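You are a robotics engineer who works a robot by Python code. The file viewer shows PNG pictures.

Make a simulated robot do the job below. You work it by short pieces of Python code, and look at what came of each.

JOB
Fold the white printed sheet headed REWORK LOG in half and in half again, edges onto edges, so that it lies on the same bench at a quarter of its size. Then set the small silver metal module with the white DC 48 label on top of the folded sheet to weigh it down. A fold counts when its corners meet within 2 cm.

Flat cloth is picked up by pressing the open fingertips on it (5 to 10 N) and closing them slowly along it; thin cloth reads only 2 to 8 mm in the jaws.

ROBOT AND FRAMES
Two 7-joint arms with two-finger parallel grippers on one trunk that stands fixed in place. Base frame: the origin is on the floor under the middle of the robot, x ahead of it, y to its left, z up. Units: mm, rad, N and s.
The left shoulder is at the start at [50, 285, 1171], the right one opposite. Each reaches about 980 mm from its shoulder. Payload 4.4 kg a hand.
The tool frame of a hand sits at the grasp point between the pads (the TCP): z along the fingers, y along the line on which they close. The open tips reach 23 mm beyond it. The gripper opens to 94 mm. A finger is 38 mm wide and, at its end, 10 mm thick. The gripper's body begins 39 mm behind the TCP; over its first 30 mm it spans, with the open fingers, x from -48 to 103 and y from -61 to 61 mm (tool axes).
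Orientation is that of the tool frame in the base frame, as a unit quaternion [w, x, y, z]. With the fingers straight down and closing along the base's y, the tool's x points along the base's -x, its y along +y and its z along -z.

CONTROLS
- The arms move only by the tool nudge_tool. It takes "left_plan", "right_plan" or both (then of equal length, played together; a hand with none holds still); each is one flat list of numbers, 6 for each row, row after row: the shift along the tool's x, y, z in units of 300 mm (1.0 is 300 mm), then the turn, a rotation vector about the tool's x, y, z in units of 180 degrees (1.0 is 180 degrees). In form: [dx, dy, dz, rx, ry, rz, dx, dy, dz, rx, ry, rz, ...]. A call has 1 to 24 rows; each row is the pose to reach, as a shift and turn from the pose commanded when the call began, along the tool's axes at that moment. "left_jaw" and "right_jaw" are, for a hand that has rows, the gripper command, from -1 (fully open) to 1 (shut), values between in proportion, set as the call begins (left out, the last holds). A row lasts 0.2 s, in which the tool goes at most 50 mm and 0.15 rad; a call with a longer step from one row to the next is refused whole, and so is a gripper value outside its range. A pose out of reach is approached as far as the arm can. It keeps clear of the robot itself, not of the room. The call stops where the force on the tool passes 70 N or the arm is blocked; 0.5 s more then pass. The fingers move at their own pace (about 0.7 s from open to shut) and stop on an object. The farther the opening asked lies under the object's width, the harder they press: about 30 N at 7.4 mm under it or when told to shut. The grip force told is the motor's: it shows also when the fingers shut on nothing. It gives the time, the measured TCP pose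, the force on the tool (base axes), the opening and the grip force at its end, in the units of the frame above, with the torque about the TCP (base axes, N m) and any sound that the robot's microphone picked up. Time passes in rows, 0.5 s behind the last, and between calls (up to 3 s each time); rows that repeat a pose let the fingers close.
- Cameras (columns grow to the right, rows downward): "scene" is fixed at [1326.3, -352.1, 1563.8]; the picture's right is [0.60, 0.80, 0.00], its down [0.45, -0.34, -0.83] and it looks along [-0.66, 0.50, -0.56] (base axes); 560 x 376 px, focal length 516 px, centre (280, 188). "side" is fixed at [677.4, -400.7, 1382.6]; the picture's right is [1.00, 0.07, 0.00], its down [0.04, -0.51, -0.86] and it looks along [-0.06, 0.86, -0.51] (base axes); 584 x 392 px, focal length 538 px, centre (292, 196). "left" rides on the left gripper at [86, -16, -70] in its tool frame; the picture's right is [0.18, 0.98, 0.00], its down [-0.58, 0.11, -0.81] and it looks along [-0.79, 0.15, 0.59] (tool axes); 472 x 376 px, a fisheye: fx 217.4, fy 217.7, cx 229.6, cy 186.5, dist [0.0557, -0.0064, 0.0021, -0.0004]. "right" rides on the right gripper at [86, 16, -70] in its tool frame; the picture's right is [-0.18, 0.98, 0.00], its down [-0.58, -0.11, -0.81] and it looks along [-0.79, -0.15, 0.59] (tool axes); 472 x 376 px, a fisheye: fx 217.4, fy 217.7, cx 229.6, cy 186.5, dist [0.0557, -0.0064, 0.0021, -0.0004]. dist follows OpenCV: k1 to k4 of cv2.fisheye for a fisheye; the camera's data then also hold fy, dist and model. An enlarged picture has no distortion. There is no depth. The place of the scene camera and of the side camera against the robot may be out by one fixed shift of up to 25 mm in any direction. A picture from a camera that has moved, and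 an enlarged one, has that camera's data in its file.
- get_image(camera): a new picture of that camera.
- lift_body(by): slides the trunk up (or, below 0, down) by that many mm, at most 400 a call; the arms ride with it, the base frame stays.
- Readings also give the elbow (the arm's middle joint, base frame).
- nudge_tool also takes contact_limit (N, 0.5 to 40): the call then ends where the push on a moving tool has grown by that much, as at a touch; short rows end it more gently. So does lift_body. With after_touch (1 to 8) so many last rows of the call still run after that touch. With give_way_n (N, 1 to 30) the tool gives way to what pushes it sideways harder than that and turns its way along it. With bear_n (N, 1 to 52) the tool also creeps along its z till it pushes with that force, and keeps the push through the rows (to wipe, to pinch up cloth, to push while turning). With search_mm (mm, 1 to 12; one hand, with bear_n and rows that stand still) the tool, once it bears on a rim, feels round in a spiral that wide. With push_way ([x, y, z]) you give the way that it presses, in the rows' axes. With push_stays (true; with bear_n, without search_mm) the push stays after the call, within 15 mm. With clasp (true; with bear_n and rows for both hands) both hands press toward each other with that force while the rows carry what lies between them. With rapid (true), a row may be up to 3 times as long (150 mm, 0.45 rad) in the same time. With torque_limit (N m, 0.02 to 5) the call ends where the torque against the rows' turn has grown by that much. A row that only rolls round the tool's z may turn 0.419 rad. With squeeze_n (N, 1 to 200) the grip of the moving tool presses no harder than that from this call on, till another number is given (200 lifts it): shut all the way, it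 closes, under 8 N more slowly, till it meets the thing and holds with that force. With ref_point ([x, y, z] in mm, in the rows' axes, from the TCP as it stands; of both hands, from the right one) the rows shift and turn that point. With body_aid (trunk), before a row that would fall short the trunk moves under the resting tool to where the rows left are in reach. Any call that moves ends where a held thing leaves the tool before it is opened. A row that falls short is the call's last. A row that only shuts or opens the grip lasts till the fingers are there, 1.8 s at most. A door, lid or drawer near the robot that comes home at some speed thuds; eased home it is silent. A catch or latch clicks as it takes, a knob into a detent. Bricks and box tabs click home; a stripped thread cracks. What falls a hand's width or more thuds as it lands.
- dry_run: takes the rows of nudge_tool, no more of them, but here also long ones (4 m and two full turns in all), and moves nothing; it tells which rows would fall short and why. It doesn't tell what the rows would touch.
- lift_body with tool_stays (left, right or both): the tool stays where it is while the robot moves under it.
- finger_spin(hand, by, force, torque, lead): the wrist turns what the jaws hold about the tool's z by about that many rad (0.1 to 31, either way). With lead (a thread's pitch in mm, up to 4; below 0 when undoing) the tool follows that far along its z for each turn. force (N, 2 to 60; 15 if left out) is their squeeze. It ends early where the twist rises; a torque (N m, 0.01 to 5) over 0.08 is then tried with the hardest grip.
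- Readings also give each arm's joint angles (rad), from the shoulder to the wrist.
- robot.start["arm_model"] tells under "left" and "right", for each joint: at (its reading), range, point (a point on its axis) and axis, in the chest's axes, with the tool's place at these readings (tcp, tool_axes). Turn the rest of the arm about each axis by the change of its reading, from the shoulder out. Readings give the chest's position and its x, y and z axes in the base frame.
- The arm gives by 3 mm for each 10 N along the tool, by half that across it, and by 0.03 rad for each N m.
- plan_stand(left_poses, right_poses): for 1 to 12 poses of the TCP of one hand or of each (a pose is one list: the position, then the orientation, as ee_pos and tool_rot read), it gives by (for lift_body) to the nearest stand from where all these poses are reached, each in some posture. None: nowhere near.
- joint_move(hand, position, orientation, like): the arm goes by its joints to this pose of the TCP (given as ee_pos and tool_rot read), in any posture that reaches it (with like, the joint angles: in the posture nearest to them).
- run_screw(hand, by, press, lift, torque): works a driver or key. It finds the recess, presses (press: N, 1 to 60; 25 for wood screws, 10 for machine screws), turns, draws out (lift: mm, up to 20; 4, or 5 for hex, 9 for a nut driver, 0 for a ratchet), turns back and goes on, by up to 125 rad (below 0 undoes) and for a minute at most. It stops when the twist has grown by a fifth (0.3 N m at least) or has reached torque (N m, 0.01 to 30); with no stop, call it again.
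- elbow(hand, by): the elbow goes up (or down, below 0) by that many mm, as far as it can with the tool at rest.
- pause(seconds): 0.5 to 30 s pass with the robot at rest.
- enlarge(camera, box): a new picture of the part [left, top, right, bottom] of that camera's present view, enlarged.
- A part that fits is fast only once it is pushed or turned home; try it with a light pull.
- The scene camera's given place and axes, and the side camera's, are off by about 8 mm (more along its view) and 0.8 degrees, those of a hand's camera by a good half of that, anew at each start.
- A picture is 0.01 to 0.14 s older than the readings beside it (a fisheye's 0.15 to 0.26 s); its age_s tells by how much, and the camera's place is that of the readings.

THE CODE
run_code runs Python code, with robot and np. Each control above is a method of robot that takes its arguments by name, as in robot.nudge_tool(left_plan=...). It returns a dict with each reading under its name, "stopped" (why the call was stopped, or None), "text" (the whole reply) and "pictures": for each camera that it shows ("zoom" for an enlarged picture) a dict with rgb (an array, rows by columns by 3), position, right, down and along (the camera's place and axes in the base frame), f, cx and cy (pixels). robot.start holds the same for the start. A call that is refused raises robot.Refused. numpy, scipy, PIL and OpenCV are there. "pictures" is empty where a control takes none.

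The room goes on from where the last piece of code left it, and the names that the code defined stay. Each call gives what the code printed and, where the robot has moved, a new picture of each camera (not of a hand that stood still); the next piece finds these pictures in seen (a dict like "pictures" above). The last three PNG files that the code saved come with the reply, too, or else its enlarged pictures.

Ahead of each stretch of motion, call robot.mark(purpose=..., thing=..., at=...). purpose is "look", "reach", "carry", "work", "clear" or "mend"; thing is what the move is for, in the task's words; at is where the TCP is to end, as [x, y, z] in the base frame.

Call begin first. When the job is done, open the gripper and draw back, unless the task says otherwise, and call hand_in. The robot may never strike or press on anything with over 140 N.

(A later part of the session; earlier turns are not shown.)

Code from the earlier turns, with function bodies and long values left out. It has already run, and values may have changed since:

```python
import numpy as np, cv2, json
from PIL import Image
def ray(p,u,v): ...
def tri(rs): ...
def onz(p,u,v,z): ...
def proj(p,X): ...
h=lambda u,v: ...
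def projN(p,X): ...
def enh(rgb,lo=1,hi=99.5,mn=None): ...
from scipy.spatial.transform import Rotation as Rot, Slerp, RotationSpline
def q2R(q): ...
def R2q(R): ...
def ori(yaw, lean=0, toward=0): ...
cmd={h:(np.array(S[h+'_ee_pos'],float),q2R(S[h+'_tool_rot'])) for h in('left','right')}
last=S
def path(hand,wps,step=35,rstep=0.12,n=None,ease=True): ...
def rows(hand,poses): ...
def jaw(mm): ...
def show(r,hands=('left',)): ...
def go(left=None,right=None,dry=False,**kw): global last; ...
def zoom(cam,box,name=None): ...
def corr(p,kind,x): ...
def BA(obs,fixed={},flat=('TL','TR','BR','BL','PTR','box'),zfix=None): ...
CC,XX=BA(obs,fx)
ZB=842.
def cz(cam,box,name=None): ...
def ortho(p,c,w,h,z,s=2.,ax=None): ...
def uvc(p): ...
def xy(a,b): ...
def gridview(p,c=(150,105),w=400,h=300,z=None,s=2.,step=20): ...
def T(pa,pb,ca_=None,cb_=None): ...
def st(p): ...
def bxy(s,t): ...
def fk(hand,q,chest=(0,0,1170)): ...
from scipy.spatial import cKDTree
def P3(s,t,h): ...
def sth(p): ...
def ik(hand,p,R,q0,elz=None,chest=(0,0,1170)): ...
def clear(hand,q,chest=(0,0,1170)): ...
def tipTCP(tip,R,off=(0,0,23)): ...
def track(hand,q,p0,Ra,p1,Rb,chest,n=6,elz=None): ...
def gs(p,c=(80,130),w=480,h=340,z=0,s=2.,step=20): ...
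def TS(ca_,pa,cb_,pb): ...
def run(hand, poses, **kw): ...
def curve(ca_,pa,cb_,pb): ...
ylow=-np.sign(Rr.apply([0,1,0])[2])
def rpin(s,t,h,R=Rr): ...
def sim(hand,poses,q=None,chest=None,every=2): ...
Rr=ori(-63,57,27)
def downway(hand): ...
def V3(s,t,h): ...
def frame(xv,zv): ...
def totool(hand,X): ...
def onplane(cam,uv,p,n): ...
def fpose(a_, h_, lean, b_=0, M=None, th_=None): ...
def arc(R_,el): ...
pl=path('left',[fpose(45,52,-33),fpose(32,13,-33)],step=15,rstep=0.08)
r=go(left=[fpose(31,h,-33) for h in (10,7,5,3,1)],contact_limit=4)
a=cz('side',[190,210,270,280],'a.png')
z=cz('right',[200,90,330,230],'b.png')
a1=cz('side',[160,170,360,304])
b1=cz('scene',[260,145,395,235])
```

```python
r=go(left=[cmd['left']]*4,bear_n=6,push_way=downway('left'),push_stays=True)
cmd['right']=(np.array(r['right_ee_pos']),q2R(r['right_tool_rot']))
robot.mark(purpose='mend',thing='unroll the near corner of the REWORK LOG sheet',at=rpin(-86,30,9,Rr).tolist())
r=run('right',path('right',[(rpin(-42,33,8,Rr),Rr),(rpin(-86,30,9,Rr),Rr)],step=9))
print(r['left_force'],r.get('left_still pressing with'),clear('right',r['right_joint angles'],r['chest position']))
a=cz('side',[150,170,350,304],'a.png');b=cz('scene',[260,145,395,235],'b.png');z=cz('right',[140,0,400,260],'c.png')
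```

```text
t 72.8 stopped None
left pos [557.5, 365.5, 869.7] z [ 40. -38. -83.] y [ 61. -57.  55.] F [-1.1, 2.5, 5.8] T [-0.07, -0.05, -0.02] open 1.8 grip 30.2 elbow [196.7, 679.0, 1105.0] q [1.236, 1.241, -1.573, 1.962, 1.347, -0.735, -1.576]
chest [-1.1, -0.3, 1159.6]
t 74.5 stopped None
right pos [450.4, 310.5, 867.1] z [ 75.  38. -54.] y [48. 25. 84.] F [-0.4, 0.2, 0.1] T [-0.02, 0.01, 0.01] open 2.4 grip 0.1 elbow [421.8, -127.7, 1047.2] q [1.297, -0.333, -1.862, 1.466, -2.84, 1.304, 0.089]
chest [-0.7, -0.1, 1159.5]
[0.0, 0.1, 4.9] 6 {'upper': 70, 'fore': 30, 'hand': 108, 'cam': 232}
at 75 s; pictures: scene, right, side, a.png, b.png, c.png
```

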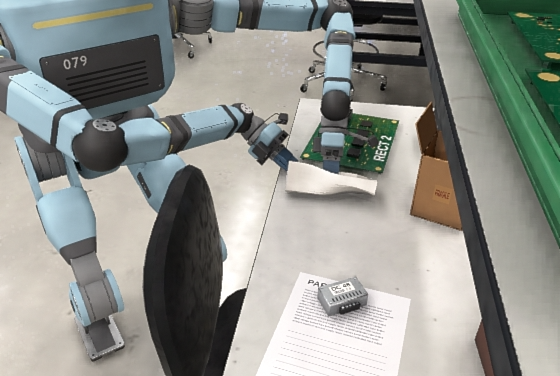

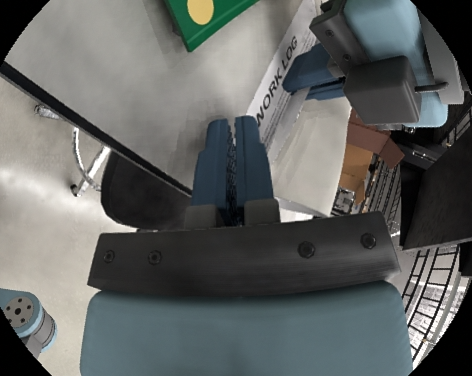

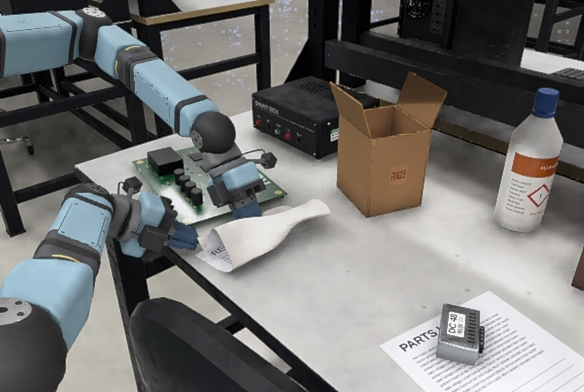

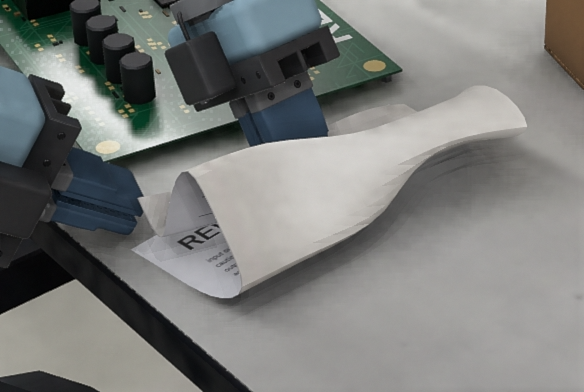

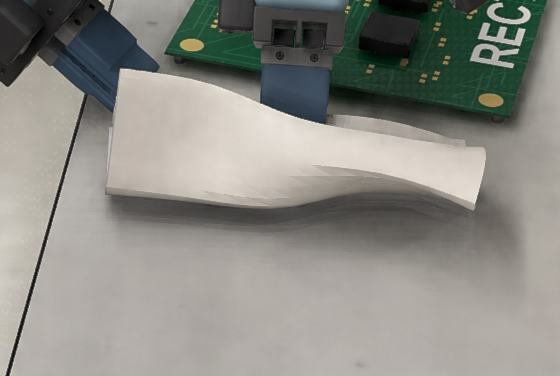

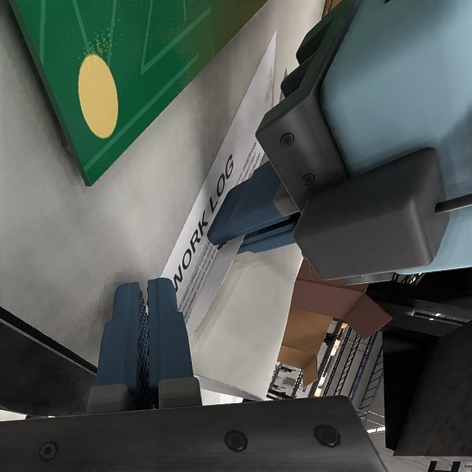

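```python
print('peak',TS(a,(187,172),b,(121,69)),'apex',TS(a,(241,290),b,(106,192)),'back peak',TS(a,(482,85),b,(484,147)),'back apex',TS(a,(527,126),b,(473,208)))
print('TL',sth(onz(a,132,249,ZB+1)))
def prof(cam,pts,t0):
    out=[sth(onplane(cam,p,P3(0,t0,0),V3(0,1,0))) for p in pts];print(np.array(out)[:,[0,2]].round().tolist(),np.cumsum(np.linalg.norm(np.diff(out,axis=0),axis=1)).round())
prof(a,[(132,249),(170,273),(215,296),(235,297),(241,288),(232,258),(205,200),(194,176),(187,172),(177,180),(168,205),(163,238),(140,197)],27)
print('TR',sth(onz(z,276,30,ZB+1)))
a2=cz('side',[185,205,265,285],'a.png');a3=cz('side',[260,185,345,245],'b.png');c=corr(robot.get_image(camera='left')['pictures']['left'],'left',CC['left']);Image.fromarray(cv2.resize(c['rgb'],None,fx=1.6,fy=1.6)).save('c.png')
```

```text
peak (array([-18.3,  31. ,  71.5]), 0.1) apex (array([27.5, 29.9, 18. ]), 0.7) back peak (array([ -6.9, 238.8,  48.4]), 0.2) back apex (array([ 38. , 234.5,  39.6]), 2.0)
TL [-64.2  17.    1. ]
[[-83.0, -15.0], [-41.0, -8.0], [5.0, 3.0], [25.0, 14.0], [32.0, 24.0], [26.0, 41.0], [4.0, 67.0], [-5.0, 78.0], [-12.0, 77.0], [-23.0, 66.0], [-35.0, 43.0], [-45.0, 15.0], [-66.0, 32.0]] [ 42.  90. 113. 125. 143. 177. 191. 198. 213. 240. 269. 297.]
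TR [-94.5 223.1   1. ]
at 75 s; pictures: a.png, b.png, c.png
```

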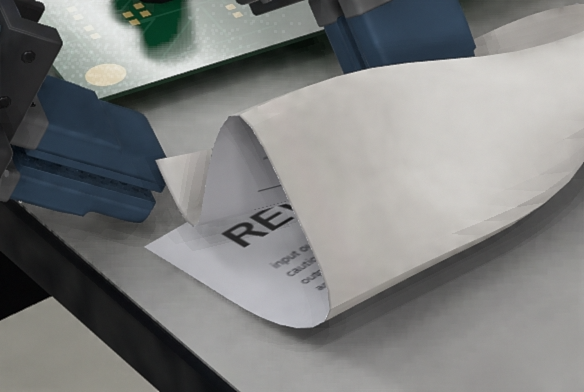

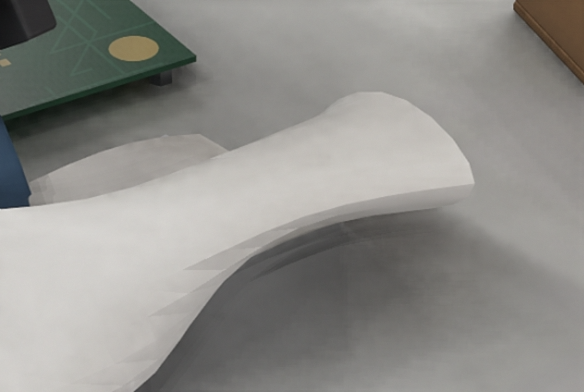

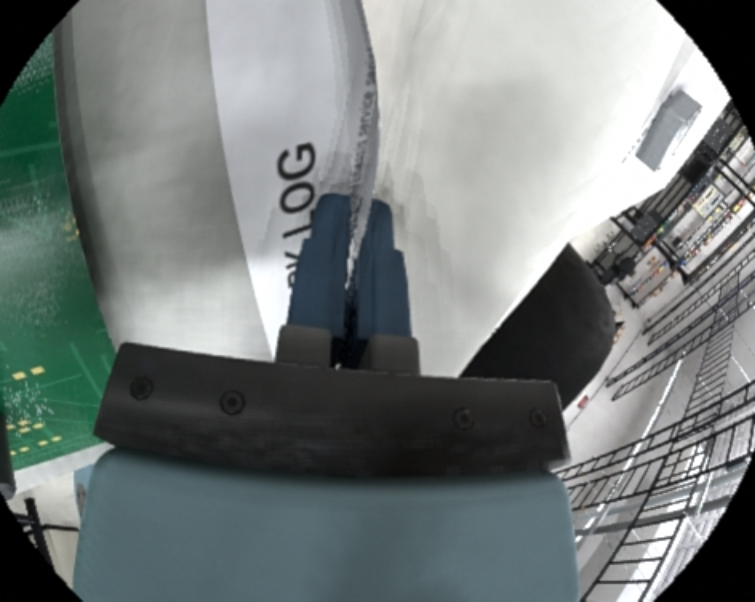

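```python
Rs=ori(38-90,32,38)
def rtip(s,t,h,R): return tipTCP(P3(s,t,h),R,(0,ylow*10,23))
up=path('right',[(rtip(-84,25,50,ori(-58,46,32)),ori(-58,46,32)),(rtip(-58,50,72,Rs),Rs)],step=20,rstep=0.1)
stroke=[(rtip(s-19,52,h,Rs),Rs) for s,h in [(-20,62),(-5,52),(20,32),(45,14),(70,4),(80,2)]]
q=sim('right',up+stroke)
print('--- elbow raised')
q1=np.array(last['right_joint angles'])
for p,R in up: q1,e=ik('right',p,R,q1,None,last['chest position'])
for ez in (1170,1220):
    q2,e=ik('right',*up[-1],q1,ez,last['chest position']);print(ez,e,np.round(q2,2).tolist());sim('right',stroke,q=q2)
go(right=up+stroke,dry=True)
```

```text
0 0.0 [1.32, -0.32, -1.83, 1.49, -2.78, 1.3, 0.04] [ 207. -314.  214.] [73, 33, 114, 236]
2 0.0 [1.37, -0.3, -1.73, 1.5, -2.53, 1.27, -0.15] [ 221. -314.  237.] [84, 46, 128, 249]
4 0.0 [1.4, -0.29, -1.64, 1.4, -2.28, 1.25, -0.41] [ 225. -314.  249.] [88, 47, 144, 257]
6 0.0 [1.39, -0.27, -1.63, 1.35, -2.22, 1.22, -0.51] [ 234. -319.  246.] [91, 35, 135, 245]
8 0.0 [1.36, -0.2, -1.65, 1.35, -2.23, 1.16, -0.55] [ 256. -334.  231.] [101, 6, 100, 211]
10 0.0 [1.34, -0.13, -1.67, 1.33, -2.23, 1.09, -0.61] [ 280. -353.  219.] [114, -27, 63, 178]
11 0.0 [1.34, -0.11, -1.67, 1.33, -2.23, 1.08, -0.62] [ 285. -356.  219.] [117, -31, 57, 173]
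--- elbow raised
1170 0.00037811976888947645 [1.61, -0.32, -1.81, 1.35, -2.01, 1.07, -0.38]
0 0.0 [1.6, -0.3, -1.83, 1.35, -2.02, 1.04, -0.39] [ 227. -309.  323.] [126, 71, 135, 245]
2 0.0 [1.56, -0.24, -1.87, 1.35, -2.04, 0.99, -0.42] [ 249. -320.  307.] [125, 37, 100, 211]
4 0.0 [1.53, -0.17, -1.9, 1.33, -2.05, 0.92, -0.48] [ 274. -336.  293.] [132, 0, 63, 178]
5 0.0 [1.53, -0.15, -1.9, 1.33, -2.05, 0.91, -0.49] [ 279. -339.  292.] [135, -6, 57, 173]
1220 0.00074117488503794 [1.75, -0.37, -1.94, 1.35, -1.87, 0.93, -0.31]
0 0.0 [1.73, -0.34, -1.96, 1.35, -1.88, 0.91, -0.33] [ 209. -304.  373.] [158, 96, 135, 245]
2 0.0 [1.69, -0.29, -2.01, 1.35, -1.91, 0.86, -0.35] [ 231. -312.  357.] [150, 60, 100, 211]
4 0.0 [1.65, -0.22, -2.05, 1.33, -1.93, 0.79, -0.4] [ 256. -325.  341.] [149, 20, 63, 178]
5 0.0 [1.65, -0.21, -2.06, 1.33, -1.93, 0.78, -0.42] [ 262. -328.  340.] [150, 14, 57, 173]
every row is in reach
at 75 s; pictures: scene, side
```

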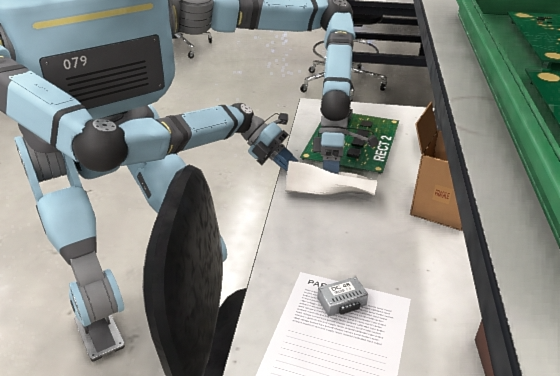

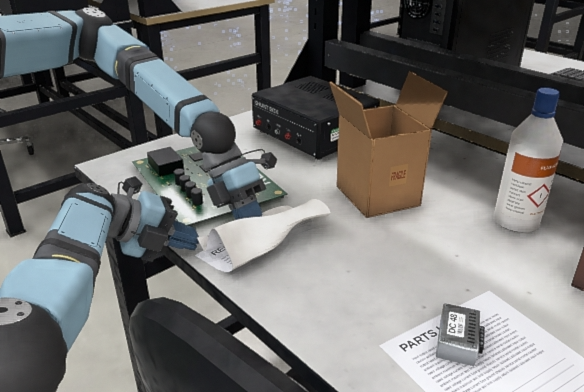

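```python
for cz_ in (1160,1230):
  for az,lean in [(38,32),(38,15),(10,30),(10,15),(0,25),(-10,20)]:
    R_=ori(az-90,lean,az);o=[]
    for ez in (cz_-20,cz_+40,cz_+90):
        q,e=ik('right',rtip(61,55,2,R_),R_,np.array([1.6,-.2,-2,1.3,-1.9,.9,-.4]),ez,(0,0,cz_))
        o.append((round(e),round(fk('right',q,(0,0,cz_))[2][3][2]),clear('right',q,(0,0,cz_))['fore'],round(q[1],2),round(q[5],2)))
    print(cz_,az,lean,[tuple(float(v) for v in x) for x in o])
```

```text
1160 38 32 [(0.0, 1140.0, -4.0, -0.16, 0.89), (0.0, 1200.0, 23.0, -0.24, 0.73), (0.0, 1250.0, 43.0, -0.34, 0.55)]
1160 38 15 [(0.0, 1140.0, 12.0, -0.25, 1.08), (0.0, 1200.0, 44.0, -0.33, 0.9), (1.0, 1237.0, 65.0, -0.4, 0.77)]
1160 10 30 [(0.0, 1140.0, 17.0, -0.26, 1.15), (0.0, 1200.0, 47.0, -0.34, 0.98), (1.0, 1235.0, 64.0, -0.4, 0.86)]
1160 10 15 [(0.0, 1140.0, 20.0, -0.29, 1.18), (0.0, 1200.0, 54.0, -0.37, 1.0), (2.0, 1221.0, 66.0, -0.4, 0.93)]
1160 0 25 [(0.0, 1140.0, 23.0, -0.3, 1.22), (0.0, 1200.0, 56.0, -0.38, 1.05), (2.0, 1218.0, 66.0, -0.4, 0.98)]
1160 -10 20 [(0.0, 1140.0, 27.0, -0.33, 1.28), (0.0, 1196.0, 61.0, -0.4, 1.11), (4.0, 1204.0, 64.0, -0.4, 1.08)]
1230 38 32 [(0.0, 1210.0, 27.0, -0.25, 0.71), (0.0, 1270.0, 49.0, -0.39, 0.5), (2.0, 1278.0, 50.0, -0.4, 0.47)]
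1230 38 15 [(0.0, 1210.0, 49.0, -0.34, 0.87), (2.0, 1244.0, 67.0, -0.4, 0.76), (5.0, 1250.0, 69.0, -0.4, 0.74)]
1230 10 30 [(0.0, 1210.0, 52.0, -0.35, 0.96), (2.0, 1239.0, 65.0, -0.4, 0.87), (5.0, 1245.0, 66.0, -0.4, 0.86)]
1230 10 15 [(0.0, 1210.0, 60.0, -0.38, 0.98), (4.0, 1227.0, 67.0, -0.4, 0.92), (7.0, 1234.0, 70.0, -0.4, 0.9)]
1230 0 25 [(0.0, 1210.0, 62.0, -0.39, 1.02), (4.0, 1223.0, 67.0, -0.4, 0.99), (7.0, 1230.0, 69.0, -0.4, 0.97)]
1230 -10 20 [(1.0, 1199.0, 62.0, -0.4, 1.11), (6.0, 1210.0, 66.0, -0.4, 1.08), (9.0, 1218.0, 69.0, -0.4, 1.05)]
at 75 s; pictures: none, as the robot has not moved
```

```python
def body(hand,p,R,op=0):
    pts=[]
    def box(x,y,z,d=9):
        g_=np.meshgrid(*[np.linspace(a_,b_,max(2,int((b_-a_)/d)+1)) for a_,b_ in(x,y,z)]);pts.append(np.stack([v.ravel() for v in g_],1))
    w=op/2
    box((-19,19),(w,w+11),(0,23));box((-19,19),(-w-11,-w),(0,23));box((-20,20),(w,w+20),(-39,0));box((-20,20),(-w-20,-w),(-39,0))
    box((-27,27),(-61,61),(-60,-39));box((-28,28),(-57,57),(-95,-60));box((-48,-25),(-25,25),(-100,-48));box((-42,42),(-42,42),(-130,-95));box((-46,46),(-46,46),(-208,-130),15)
    cy=16 if hand=='right' else -16
    box((68,104),(cy-18,cy+18),(-92,-55));box((40,90),(cy-12,cy+12),(-115,-90))
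    return R.apply(np.vstack(pts))+p
def gap(pl_,pr_,opl=0,opr=0): return round(cKDTree(body('left',*pl_,opl)).query(body('right',*pr_,opr))[0].min())
Rs=ori(42,14,22)
def rt0(s,t,h,R): return tipTCP(P3(s,t,h),R)
slr=Slerp([0,1],Rot.concatenate([Rr,Rs]))
up=path('right',[(rt0(-88,12,30,slr(0.12)),slr(0.12)),(rt0(-62,25,85,slr(0.7)),slr(0.7)),(rt0(-42,50,76,Rs),Rs)],step=20,rstep=0.14)
stroke=[(rt0(s-9,55,h,Rs),Rs) for s,h in [(-20,62),(-5,52),(20,32),(45,14),(70,4),(82,3)]]
print(len(up),[gap(cmd['left'],p) for p in up+stroke])
q=sim('right',up+stroke[:3])
for ez in (1200,):
    q2,e=ik('right',*stroke[2],q,ez,last['chest position']);print(ez,e,np.round(q2,2).tolist());sim('right',stroke[3:],q=q2,every=1)
go(right=up+stroke,dry=True)
```

```text
15 [51, 62, 64, 63, 59, 55, 51, 47, 43, 39, 34, 30, 24, 17, 13, 11, 11, 15, 31, 43, 49]
0 0.0 [1.32, -0.32, -1.86, 1.51, -2.8, 1.3, 0.04] [ 209. -314.  216.] [74, 34, 106, 229]
2 0.0 [1.42, -0.29, -1.86, 1.59, -2.64, 1.21, -0.2] [ 228. -314.  254.] [91, 49, 104, 217]
4 0.0 [1.53, -0.27, -1.85, 1.59, -2.44, 1.11, -0.51] [ 237. -314.  294.] [113, 65, 109, 208]
6 0.0 [1.61, -0.26, -1.84, 1.56, -2.2, 1.03, -0.86] [ 240. -315.  327.] [132, 81, 120, 197]
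8 0.0 [1.65, -0.27, -1.83, 1.49, -1.98, 1.03, -1.26] [ 237. -314.  346.] [143, 94, 129, 182]
10 0.0 [1.66, -0.29, -1.81, 1.4, -1.8, 1.08, -1.65] [ 227. -310.  350.] [143, 99, 135, 166]
12 0.0 [1.66, -0.34, -1.81, 1.27, -1.68, 1.17, -2.02] [ 209. -301.  347.] [138, 100, 143, 154]
14 0.0 [1.65, -0.39, -1.82, 1.16, -1.62, 1.25, -2.29] [ 189. -293.  342.] [132, 100, 150, 148]
16 0.0 [1.61, -0.36, -1.85, 1.14, -1.64, 1.21, -2.33] [ 201. -298.  328.] [123, 76, 134, 122]
17 0.0 [1.59, -0.33, -1.88, 1.14, -1.65, 1.18, -2.35] [ 215. -303.  317.] [118, 54, 120, 100]
1200 0.0004875869613310976 [1.7, -0.37, -2.02, 1.14, -1.47, 1.06, -2.35]
0 0.0 [1.67, -0.34, -2.05, 1.13, -1.48, 1.04, -2.38] [ 210. -302.  347.] [139, 56, 107, 83]
1 0.0 [1.65, -0.31, -2.06, 1.13, -1.49, 1.02, -2.42] [ 223. -307.  341.] [136, 39, 99, 69]
2 0.0 [1.65, -0.29, -2.06, 1.12, -1.49, 1.02, -2.44] [ 230. -310.  340.] [138, 34, 96, 63]
every row is in reach
at 75 s; pictures: scene, side
```

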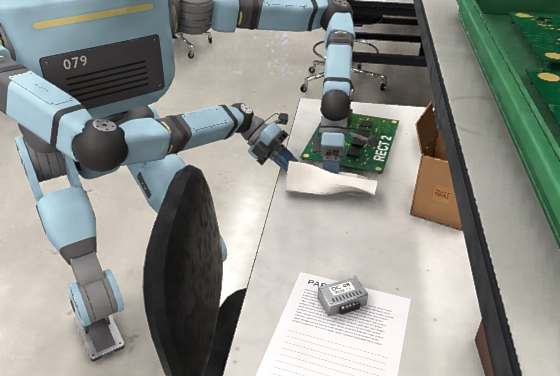

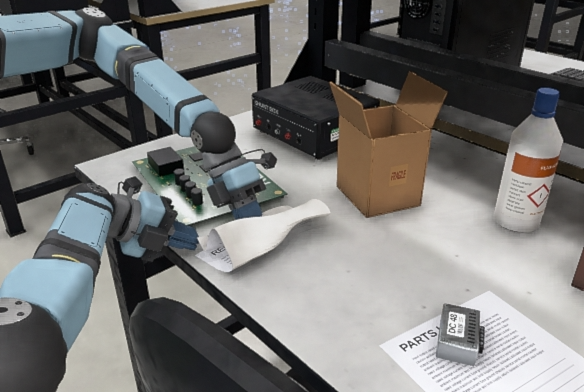

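```python
Rs0=ori(42,21,30)
slr=Slerp([0,1],Rot.concatenate([Rr,Rs0]))
up=path('right',[(rt0(-88,12,30,slr(0.12)),slr(0.12)),(rt0(-62,22,85,slr(0.7)),slr(0.7)),(rt0(-44,48,74,Rs0),Rs0)],step=20,rstep=0.14)
print(len(up),[gap(cmd['left'],p) for p in up])
robot.mark(purpose='reach',thing='loop of the first fold',at=up[-1][0].tolist())
r=run('right',up,right_jaw=1,squeeze_n=200)
print(sth(r['right_elbow']),clear('right',r['right_joint angles'],r['chest position']),r['left_force'],r.get('left_still pressing with'),r['left_finger_force'])
a=cz('side',[150,150,370,298],'a.png')
```

```text
15 [51, 62, 64, 65, 61, 58, 54, 51, 47, 43, 39, 34, 28, 20, 17]
t 78.4 stopped None
right pos [499.6, 296.3, 935.8] z [ 30.  18. -94.] y [-66.  75.  -7.] F [-0.3, -0.1, -0.5] T [-0.01, 0.04, -0.01] open 0.2 grip 24.0 elbow [435.7, -112.2, 1207.5] q [1.719, -0.375, -1.908, 1.26, -1.658, 1.086, -2.164]
chest [-0.6, -0.2, 1159.5]
[ 197.9 -293.1  365.5] {'upper': 153, 'fore': 109, 'hand': 145, 'cam': 135} [-0.3, 0.7, 5.4] 6 30.2
at 78 s; pictures: scene, right, side, a.png
```

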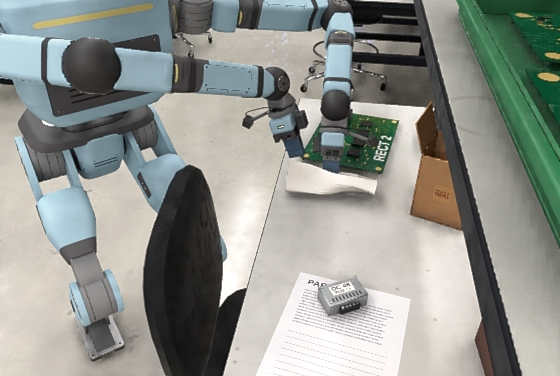

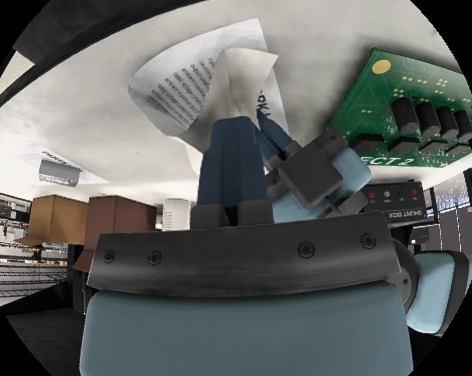

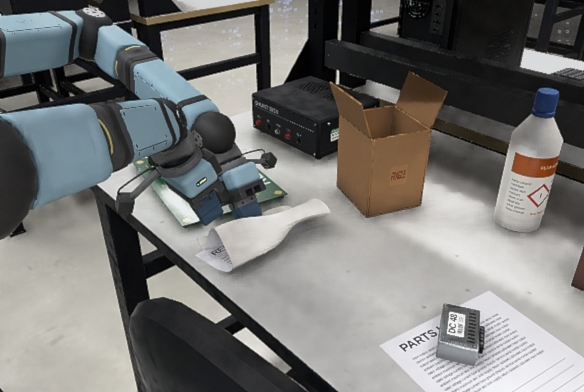

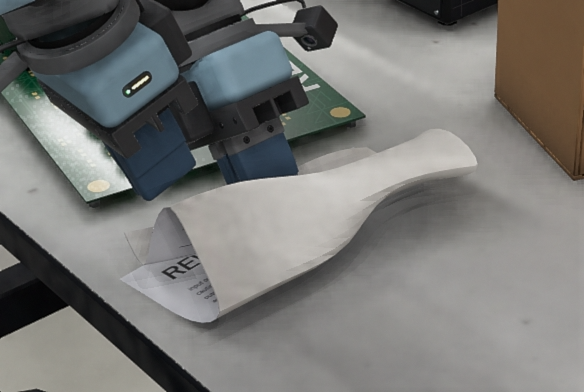

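```python
Rs1=ori(44,14,30);Rs2=ori(45,7,30)
robot.mark(purpose='work',thing='smooth the first fold flat',at=rt0(72,58,3,Rs2).tolist())
pl=path('right',[(rt0(-38,49,57,Rs0),Rs0),(rt0(-18,52,46,Rs0),Rs0),(rt0(8,55,24,Rs1),Rs1)],step=9)
print([gap(cmd['left'],p) for p in pl])
r=run('right',pl)
print(sth(r['right_elbow']),clear('right',r['right_joint angles'],r['chest position']),r['left_force'],r.get('left_still pressing with'))
a=cz('side',[170,170,370,304],'a.png');z=cz('right',[80,0,340,200],'c.png')
```

```text
[18, 19, 19, 20, 22, 22, 20, 18, 16, 15]
t 80.8 stopped None
right pos [540.7, 265.2, 885.8] z [ 20.  12. -97.] y [-69.  72.  -5.] F [-3.5, 1.0, 1.4] T [0.03, 0.03, 0.06] open 0.2 grip 23.6 elbow [439.8, -129.5, 1166.9] q [1.614, -0.337, -1.936, 1.143, -1.578, 1.103, -2.389]
chest [-0.9, -0.3, 1159.6]
[ 213.1 -302.4  324.9] {'upper': 124, 'fore': 56, 'hand': 118, 'cam': 94} [2.8, -1.0, 5.5] 6
at 81 s; pictures: scene, right, side, a.png, c.png
```

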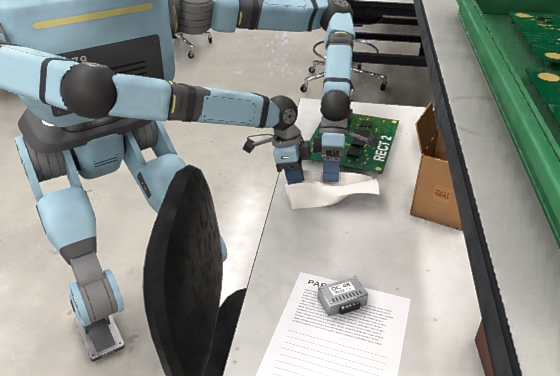

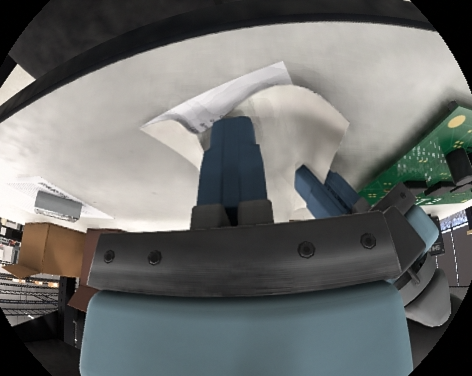

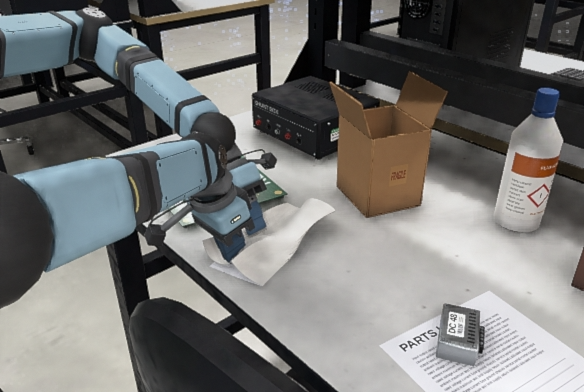

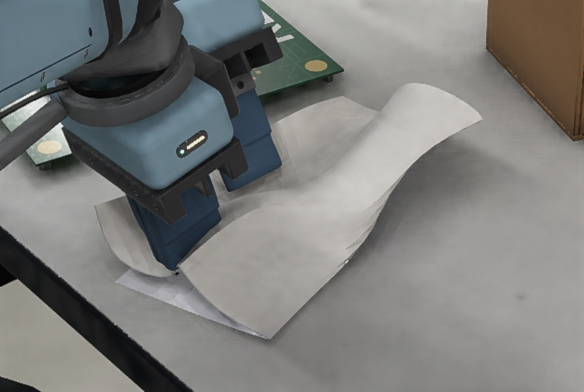

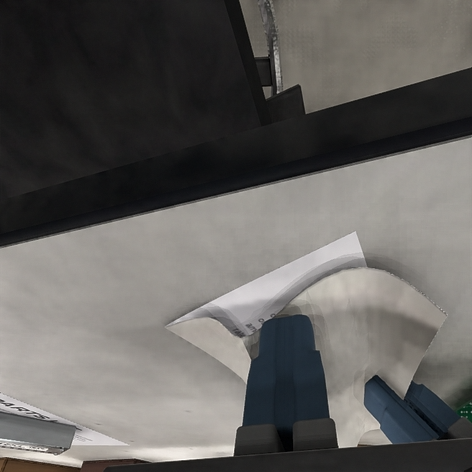

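```python
print('TL',TS(a,(116,281),z,(356,231)),'apex',TS(a,(268,339),z,(165,325)),'BL',TS(a,(95,205),z,(448,315)),'pleat',TS(a,(180,266),z,(243,337)))
b=cz('scene',[270,150,390,230],'b.png');a2=cz('side',[195,225,285,290],'a.png');z2=cz('right',[130,50,270,170],'c.png')
print(r['text'][:900])
```

```text
TL (array([-20.3,  16.2,   2.5]), 1.5) apex (array([74.6, 49.2,  1.6]), 2.0) BL (array([-44.5,  22.6,  37.2]), 2.2) pleat (array([23. , 31.3, 29.4]), 2.0)
time_s: 80.8
left_ee_pos: [558.7, 365.4, 868.1]
left_tool_rot: [0.264, 0.877, 0.383, 0.119]
left_force: [2.8, -1.0, 5.5]
left_still pressing with: 6
left_torque: [0.03, -0.2, 0.24]
left_opening: 2.0
left_finger_force: 29.9
left_joint angles: [1.234, 1.239, -1.573, 1.962, 1.33, -0.73, -1.559]
left_elbow: [198.4, 675.4, 1107.3]
right_ee_pos: [540.7, 265.2, 885.8]
right_tool_rot: [0.118, -0.373, 0.92, 0.019]
right_force: [-3.5, 1.0, 1.4]
right_torque: [0.03, 0.03, 0.06]
right_opening: 0.2
right_finger_force: 23.6
right_joint angles: [1.614, -0.337, -1.936, 1.143, -1.578, 1.103, -2.389]
right_elbow: [439.8, -129.5, 1166.9]
right joints allow a turn about the tool's z of: [5.411, -0.524]
trunk travel left (down, up): [-238.0, 326.0]
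chest position: [-0.9, -0.3, 1159.6]
chest axes: [[1.0, 0.0, 0.0008], [0.0, 1.0, 0.0004], [-0.0008, -0.0004, 1.0]]
at 81 s; pictures: b.png, a.png, c.png
```

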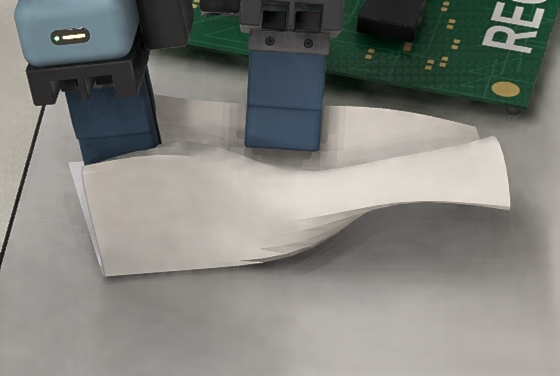

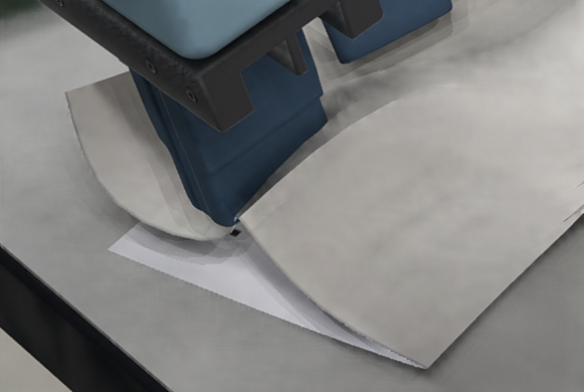

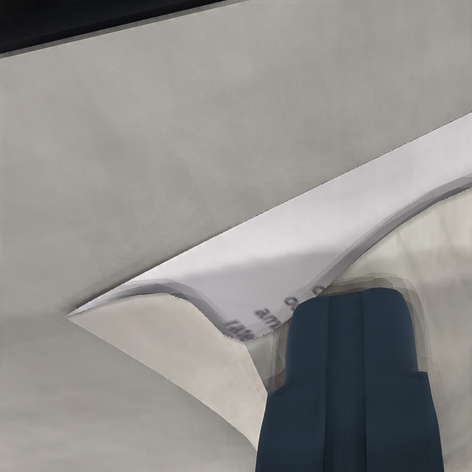

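```python
robot.mark(purpose='mend',thing='first fold of the REWORK LOG sheet',at=rt0(-10,30,78,Rs0).tolist())
pl=path('right',[(rt0(-4,48,45,Rs1),Rs1),(rt0(-10,28,78,Rs0),Rs0)],step=14)
print([gap(cmd['left'],p) for p in pl])
r=run('right',pl)
print(r['left_force'],r.get('left_still pressing with'))
a=cz('side',[170,170,370,304],'a.png');z=cz('right',[80,0,340,200],'c.png');b=cz('scene',[270,150,390,230],'b.png')
```

```text
[16, 20, 26, 34, 44, 50]
t 82.5 stopped None
right pos [508.8, 257.9, 939.5] z [ 30.  18. -94.] y [-66.  75.  -7.] F [0.3, -0.2, 0.3] T [0.03, 0.01, 0.01] open 0.2 grip 23.1 elbow [444.6, -146.9, 1220.9] q [1.742, -0.281, -1.911, 1.368, -1.674, 1.072, -2.152]
chest [-0.7, -0.2, 1159.5]
[-0.2, 0.0, 6.8] 6
at 83 s; pictures: scene, right, side, a.png, c.png, b.png
```

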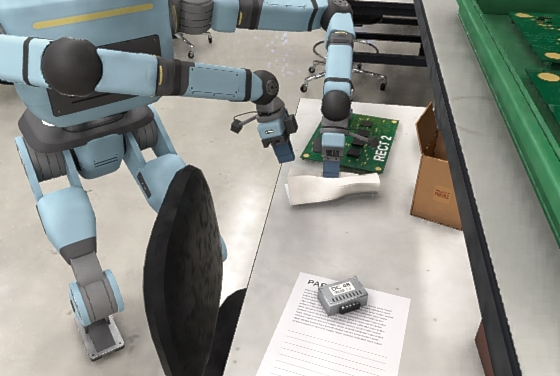

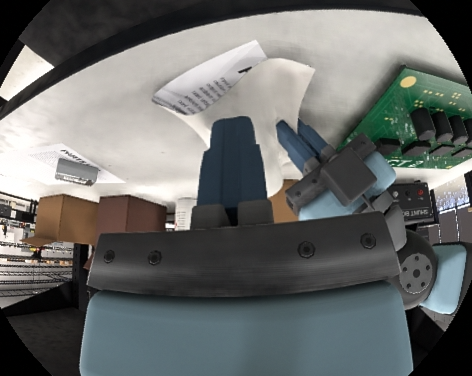

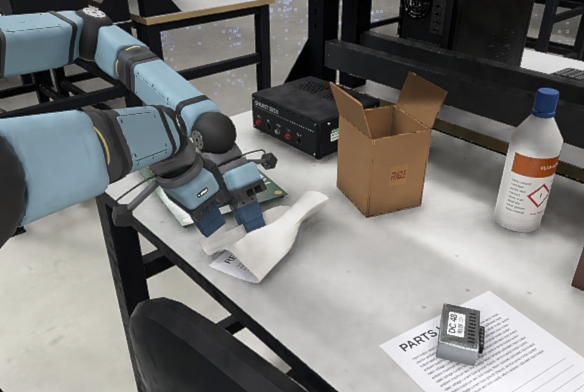

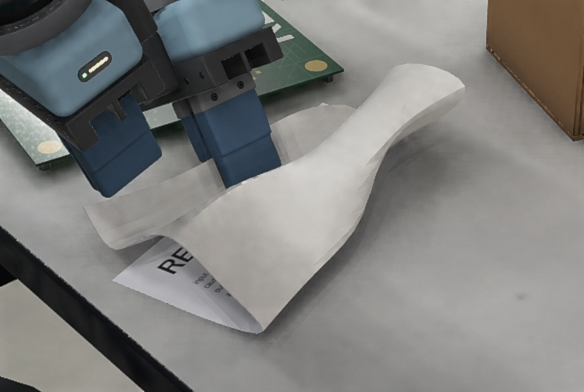

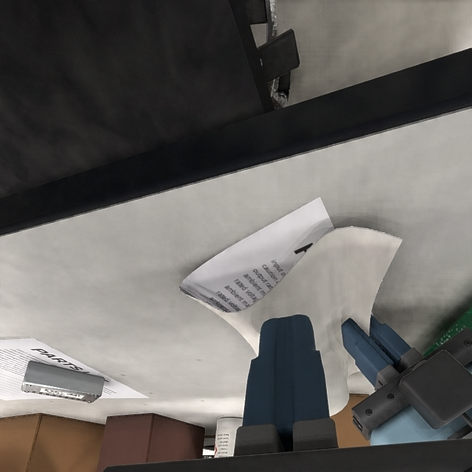

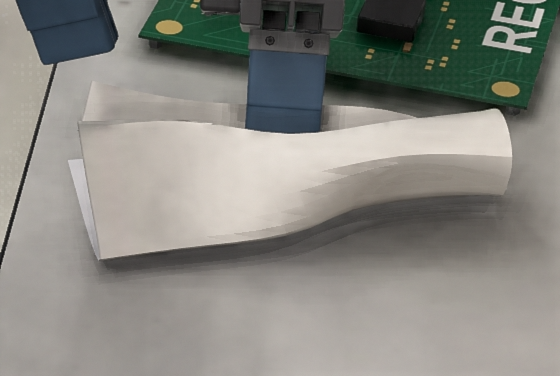

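```python
print('TL',TS(a,(112,280),z,(320,197)),TS(a,(112,280),b,(68,160)),'apex',TS(a,(261,331),b,(100,259)),'BL',TS(a,(84,205),b,(93,81)),'peak',TS(a,(168,237),b,(79,123)))
print('valley',TS(a,(115,249),z,(352,226)))
print('pcb corners',TS(a,(344,71),b,(526,110)),TS(a,(37,168),b,(137,38)))
for s_,t_ in [(10,42),(-15,45),(5,45)]:
  for az,lean in [(27,57),(20,55),(10,55),(10,48)]:
    R_=ori(az-90,lean,az);o=[]
    for ez in (1080,1140,1200):
        q,e=ik('right',rtip(s_,t_,0,R_),R_,np.array([1.4,-.2,-2,1.5,-2.6,1.2,.2]),ez,(0,0,1160))
        o.append((round(e),round(fk('right',q,(0,0,1160))[2][3][2]),clear('right',q,(0,0,1160))['fore']))
    print(s_,t_,az,lean,[tuple(int(v) for v in x) for x in o])
```

```text
TL (array([-23.5,  16.3,   2.2]), 0.5) (array([-28.1,  19.3,  -1.6]), 0.0) apex (array([69.9, 49.4,  7.6]), 1.0) BL (array([-64.4,  27.2,  26.5]), 0.5) peak (array([16.2, 30.4, 49.8]), 1.8)
valley (array([-38. ,  28.7,   9.5]), 0.4)
pcb corners (array([-105.7,  258.4,    6.5]), 0.8) (array([-143.8,   41.3,    6.3]), 0.1)
10 42 27 57 [(0, 1080, -6), (0, 1140, 10), (0, 1200, 30)]
10 42 20 55 [(0, 1080, 1), (0, 1140, 21), (0, 1200, 43)]
10 42 10 55 [(0, 1080, 9), (0, 1140, 32), (2, 1173, 46)]
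10 42 10 48 [(0, 1080, 9), (0, 1140, 33), (1, 1186, 55)]
-15 45 27 57 [(0, 1080, 5), (0, 1140, 24), (0, 1195, 45)]
-15 45 20 55 [(0, 1080, 12), (0, 1140, 34), (2, 1178, 49)]
-15 45 10 55 [(0, 1080, 20), (1, 1134, 43), (5, 1144, 46)]
-15 45 10 48 [(0, 1080, 19), (0, 1140, 45), (4, 1157, 53)]
5 45 27 57 [(0, 1080, -4), (0, 1140, 12), (0, 1200, 33)]
5 45 20 55 [(0, 1080, 2), (0, 1140, 23), (0, 1197, 45)]
5 45 10 55 [(0, 1080, 11), (0, 1140, 35), (3, 1166, 46)]
5 45 10 48 [(0, 1080, 11), (0, 1140, 35), (2, 1178, 54)]
at 83 s; pictures: none, as the robot has not moved
```

```python
pL=np.array(last['left_ee_pos']);RL=q2R(last['left_tool_rot']);cmd['left']=(pL,RL)
tipL=pL+RL.apply([0,0,23]);print(sth(tipL))
Rz=Rot.from_euler('z',-26,degrees=True);tip2=tipL+V3(-22,10,0)
pl=path('left',[(tipTCP(tip2,Rz*RL),Rz*RL)],step=8,rstep=0.06)
print([gap(p,cmd['right']) for p in pl])
robot.mark(purpose='mend',thing='turn the REWORK LOG sheet square again',at=pl[-1][0].tolist())
r=go(left=pl,bear_n=6,push_way=downway('left'),push_stays=True)
a=cz('side',[150,170,350,304],'a.png');z=cz('right',[150,0,410,200],'c.png');b=cz('scene',[265,140,395,227],'b.png')
```

```text
[-40.3 132.    7. ]
[53, 58, 62, 63, 65, 68, 70, 73, 75]
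t 85.0 stopped None
left pos [552.7, 390.2, 868.0] z [ 20. -52. -83.] y [ 30. -78.  55.] F [-0.1, -0.7, 3.9] T [-0.09, -0.03, 0.03] open 2.0 grip 30.5 elbow [192.1, 678.6, 1108.7] q [1.204, 1.251, -1.513, 1.833, 1.805, -0.866, -2.375]
chest [-0.5, -0.1, 1159.5]
at 85 s; pictures: scene, left, side, a.png, c.png, b.png
```

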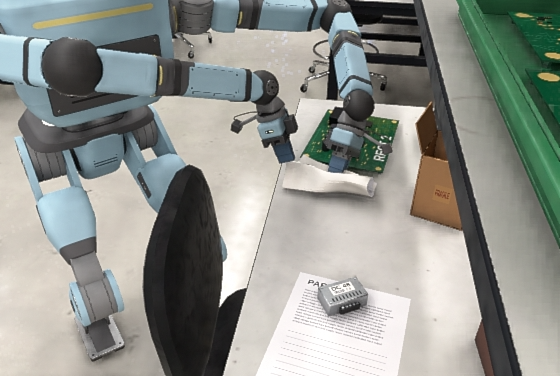

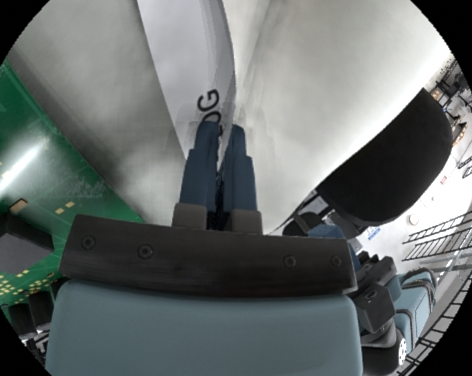

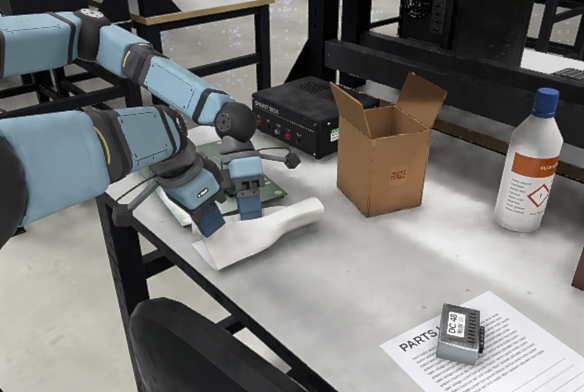

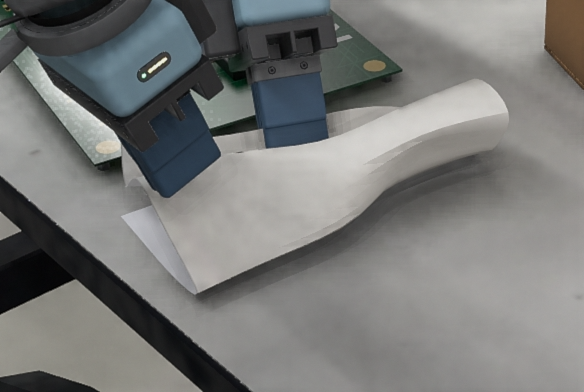

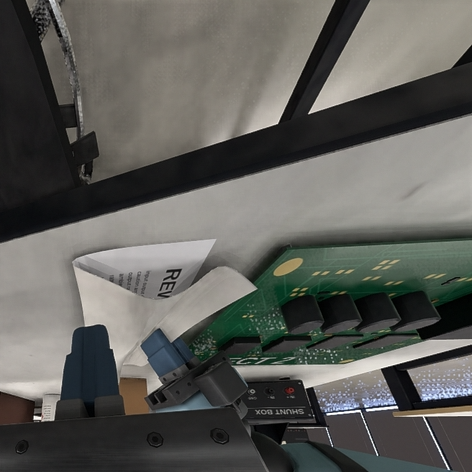

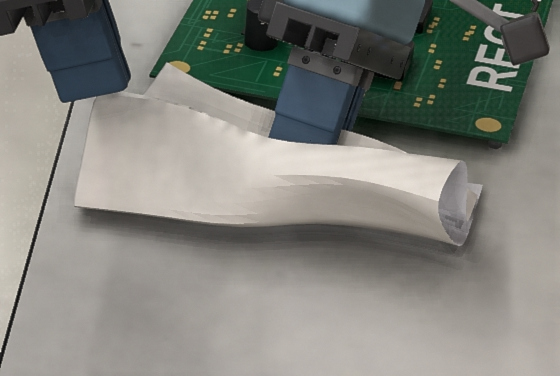

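```python
print('TL',TS(a,(121,216),z,(216,239)),sth(onz(z,216,239,ZB+1)),'apex',TS(a,(196,294),b,(75,206)),TS(a,(196,294),z,(73,259)),'BL',TS(z,(256,290),b,(167,62)),'peak',TS(z,(150,322),b,(95,97)))
print('TR',sth(onz(b,483,185,ZB+3)))
lc=corr(seen['left'],'left',CC['left']);print([sth(onz(lc,*p,ZB+1)) for p in [(137,0),(153,75),(170,120),(186,155)]])
z2=cz('right',[170,50,320,190],'c.png')
```

```text
TL (array([-90.2,  26. ,   5.4]), 0.6) [-92.   28.9   1. ] apex (array([ 0.2, 18.1,  6.3]), 0.2) (array([ 5. , 14.5,  9.8]), 0.9) BL (array([-123.7,   54.1,   28.7]), 1.8) peak (array([-42.3,  24.7,  57.3]), 4.1)
TR [-64.  244.8   3. ]
[array([-70.4, 226. ,   1. ]), array([-76.8, 198.1,   1. ]), array([-79.9, 173.1,   1. ]), array([-82.3, 143.8,   1. ])]
at 85 s; pictures: c.png
```

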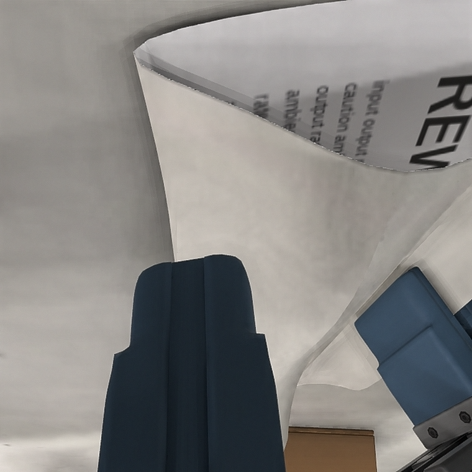

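```python
Rf=ori(24-90,57,24)
def rp(s,t,h,R=None): return tipTCP(P3(s,t,h),Rf if R is None else R,(0,ylow*11,23))
slr=Slerp([0,1],Rot.concatenate([cmd['right'][1],Rf]))
pl=path('right',[(rp(-35,-5,65,slr(0.5)),slr(0.5)),(rp(-58,-6,14),Rf),(rp(-50,38,7),Rf)],step=16,rstep=0.14)
print(len(pl),[gap(cmd['left'],p) for p in pl[::2]]);q=sim('right',pl,every=3)
d=go(right=pl,dry=True)
```

```text
18 [74, 80, 86, 93, 101, 107, 108, 106, 74]
0 0.0 [1.74, -0.27, -1.91, 1.4, -1.71, 1.05, -2.05] [ 233. -317.  380.] [169, 100, 112, 106]
3 0.0 [1.72, -0.22, -1.9, 1.53, -1.94, 0.98, -1.5] [ 252. -325.  369.] [167, 90, 100, 127]
6 0.0 [1.63, -0.19, -1.86, 1.63, -2.24, 1.04, -0.96] [ 265. -330.  335.] [149, 73, 89, 154]
9 0.0 [1.49, -0.19, -1.84, 1.67, -2.53, 1.18, -0.49] [ 266. -332.  280.] [122, 54, 79, 177]
12 0.0 [1.33, -0.21, -1.83, 1.64, -2.78, 1.33, -0.1] [ 249. -334.  218.] [94, 34, 73, 191]
15 0.0 [1.29, -0.26, -1.84, 1.56, -2.86, 1.37, 0.1] [ 229. -328.  202.] [81, 28, 82, 205]
17 0.0 [1.29, -0.29, -1.83, 1.46, -2.85, 1.31, 0.07] [ 219. -322.  203.] [77, 19, 92, 216]
every row is in reach
at 85 s; pictures: scene, side
```

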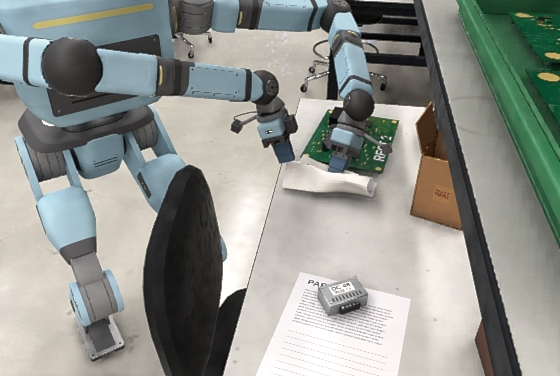

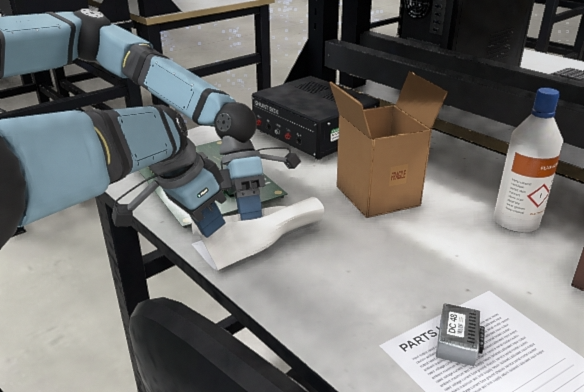

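```python
pl=path('right',[(rp(-35,-5,65,slr(0.5)),slr(0.5)),(rp(-58,-2,12),Rf)],step=18,rstep=0.14)
robot.mark(purpose='mend',thing='hold the lower layer of the REWORK LOG sheet',at=rp(-50,38,0).tolist())
r=run('right',pl)
r=robot.elbow(hand='right',by=110);last=r;show(r,['right'])
print(clear('right',r['right_joint angles'],r['chest position']),r['left_force'],r.get('left_still pressing with'))
a=cz('side',[130,180,290,288],'a.png');z=cz('right',[170,30,390,230],'c.png')
```

```text
t 88.3 stopped None
right pos [447.1, 268.7, 873.3] z [ 77.  33. -55.] y [50. 22. 83.] F [-0.1, -0.3, -0.2] T [0.02, 0.02, -0.01] open 0.2 grip 23.5 elbow [436.1, -159.8, 1050.9] q [1.304, -0.255, -1.859, 1.588, -2.845, 1.395, 0.133]
chest [-1.1, -1.3, 1160.0]
t 89.5 stopped None
right pos [447.4, 268.7, 873.2] z [ 77.  34. -55.] y [50. 22. 84.] F [0.2, -0.4, 0.6] T [0.03, 0.03, -0.05] open 0.2 grip 23.1 elbow [434.6, -117.4, 1159.5] q [1.597, -0.37, -2.075, 1.592, -2.618, 1.271, 0.422]
chest [0.6, 0.1, 1158.8]
{'upper': 114, 'fore': 65, 'hand': 77, 'cam': 200} [-0.3, -0.8, 4.4] 6
at 90 s; pictures: scene, right, side, a.png, c.png
```

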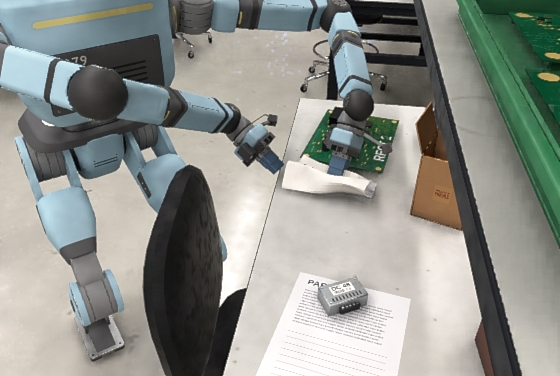

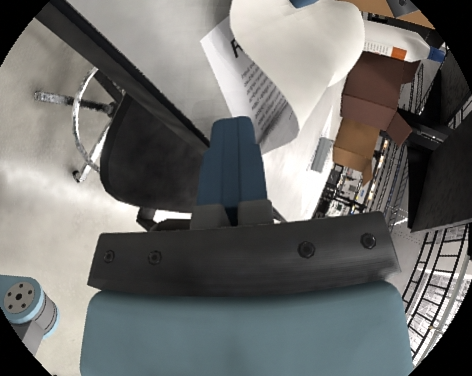

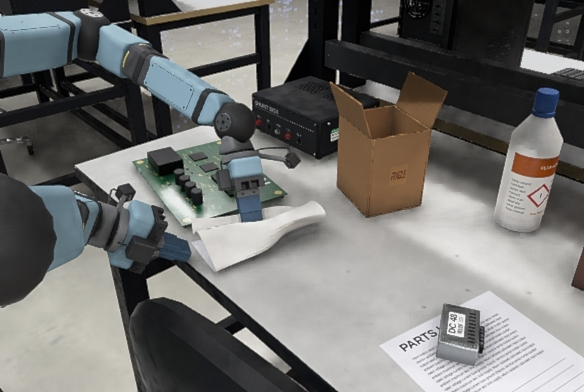

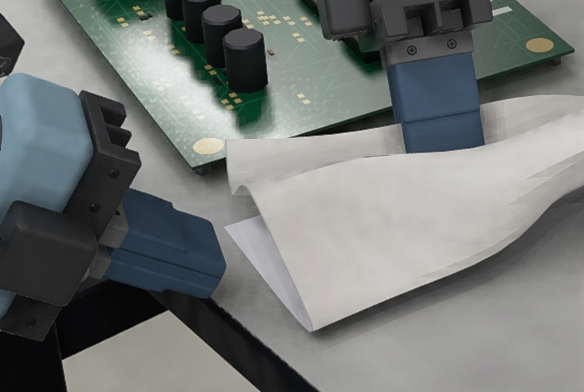

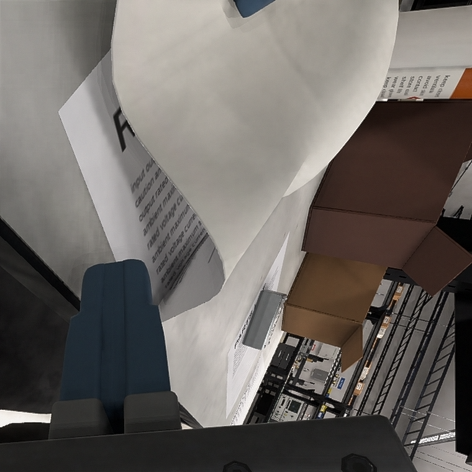

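```python
print('peak',TS(a,(245,185),z,(225,282)),'TL',TS(a,(224,227),z,(58,111)))
r=run('right',path('right',[(rp(-55,22,9),Rf),(rp(-52,39,5),Rf)],step=12))
r=go(right=[(rp(-52,39,h),Rf) for h in (3,1,-1,-3,-5)],contact_limit=4)
r=go(right=[cmd['right']]*5,bear_n=15,push_way=downway('right'),push_stays=True)
print(sth(np.array(r['right_ee_pos'])+q2R(r['right_tool_rot']).apply((0,ylow*11,23))),clear('right',r['right_joint angles'],r['chest position']),r['left_force'],r.get('left_still pressing with'))
a=cz('side',[130,180,290,288],'a.png');z=cz('right',[170,30,390,230],'c.png')
```

```text
peak (array([-59.2,  22.2,  49.1]), 1.2) TL (array([-104.7,   34.5,   -2.3]), 0.8)
t 91.4 stopped None
right pos [481.4, 293.3, 867.3] z [ 76.  34. -55.] y [50. 23. 84.] F [0.7, 0.7, -0.5] T [0.01, -0.03, -0.02] open 0.2 grip 24.3 elbow [434.2, -115.6, 1130.5] q [1.525, -0.377, -2.039, 1.45, -2.641, 1.211, 0.312]
chest [-0.4, 0.8, 1157.9]
t 93.0 stopped stopped in row 5 (right hand): the force on the tool changed by as much as was asked; the commanded pose now lies on the row's line, as far along as the tool got
right pos [481.0, 293.8, 862.5] z [ 76.  34. -55.] y [50. 22. 84.] F [0.7, 0.2, 1.0] T [0.03, 0.0, 0.03] open 0.2 grip 23.4 elbow [432.2, -113.5, 1124.8] q [1.515, -0.382, -2.046, 1.44, -2.648, 1.206, 0.316]
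chest [-0.4, 0.7, 1157.9]
t 94.2 stopped None
right pos [480.7, 293.6, 862.2] z [ 77.  34. -54.] y [49. 22. 84.] F [2.8, 0.7, 14.8] T [0.16, -0.26, -0.03] open 0.2 grip 23.4 elbow [433.1, -112.1, 1125.0] q [1.51, -0.382, -2.051, 1.438, -2.663, 1.21, 0.326]
chest [-0.7, 0.7, 1156.6]
[-52.4  38.2  -1.5] {'upper': 93, 'fore': 41, 'hand': 90, 'cam': 216} [1.4, 0.1, 6.3] 6
at 94 s; pictures: scene, right, side, a.png, c.png
```

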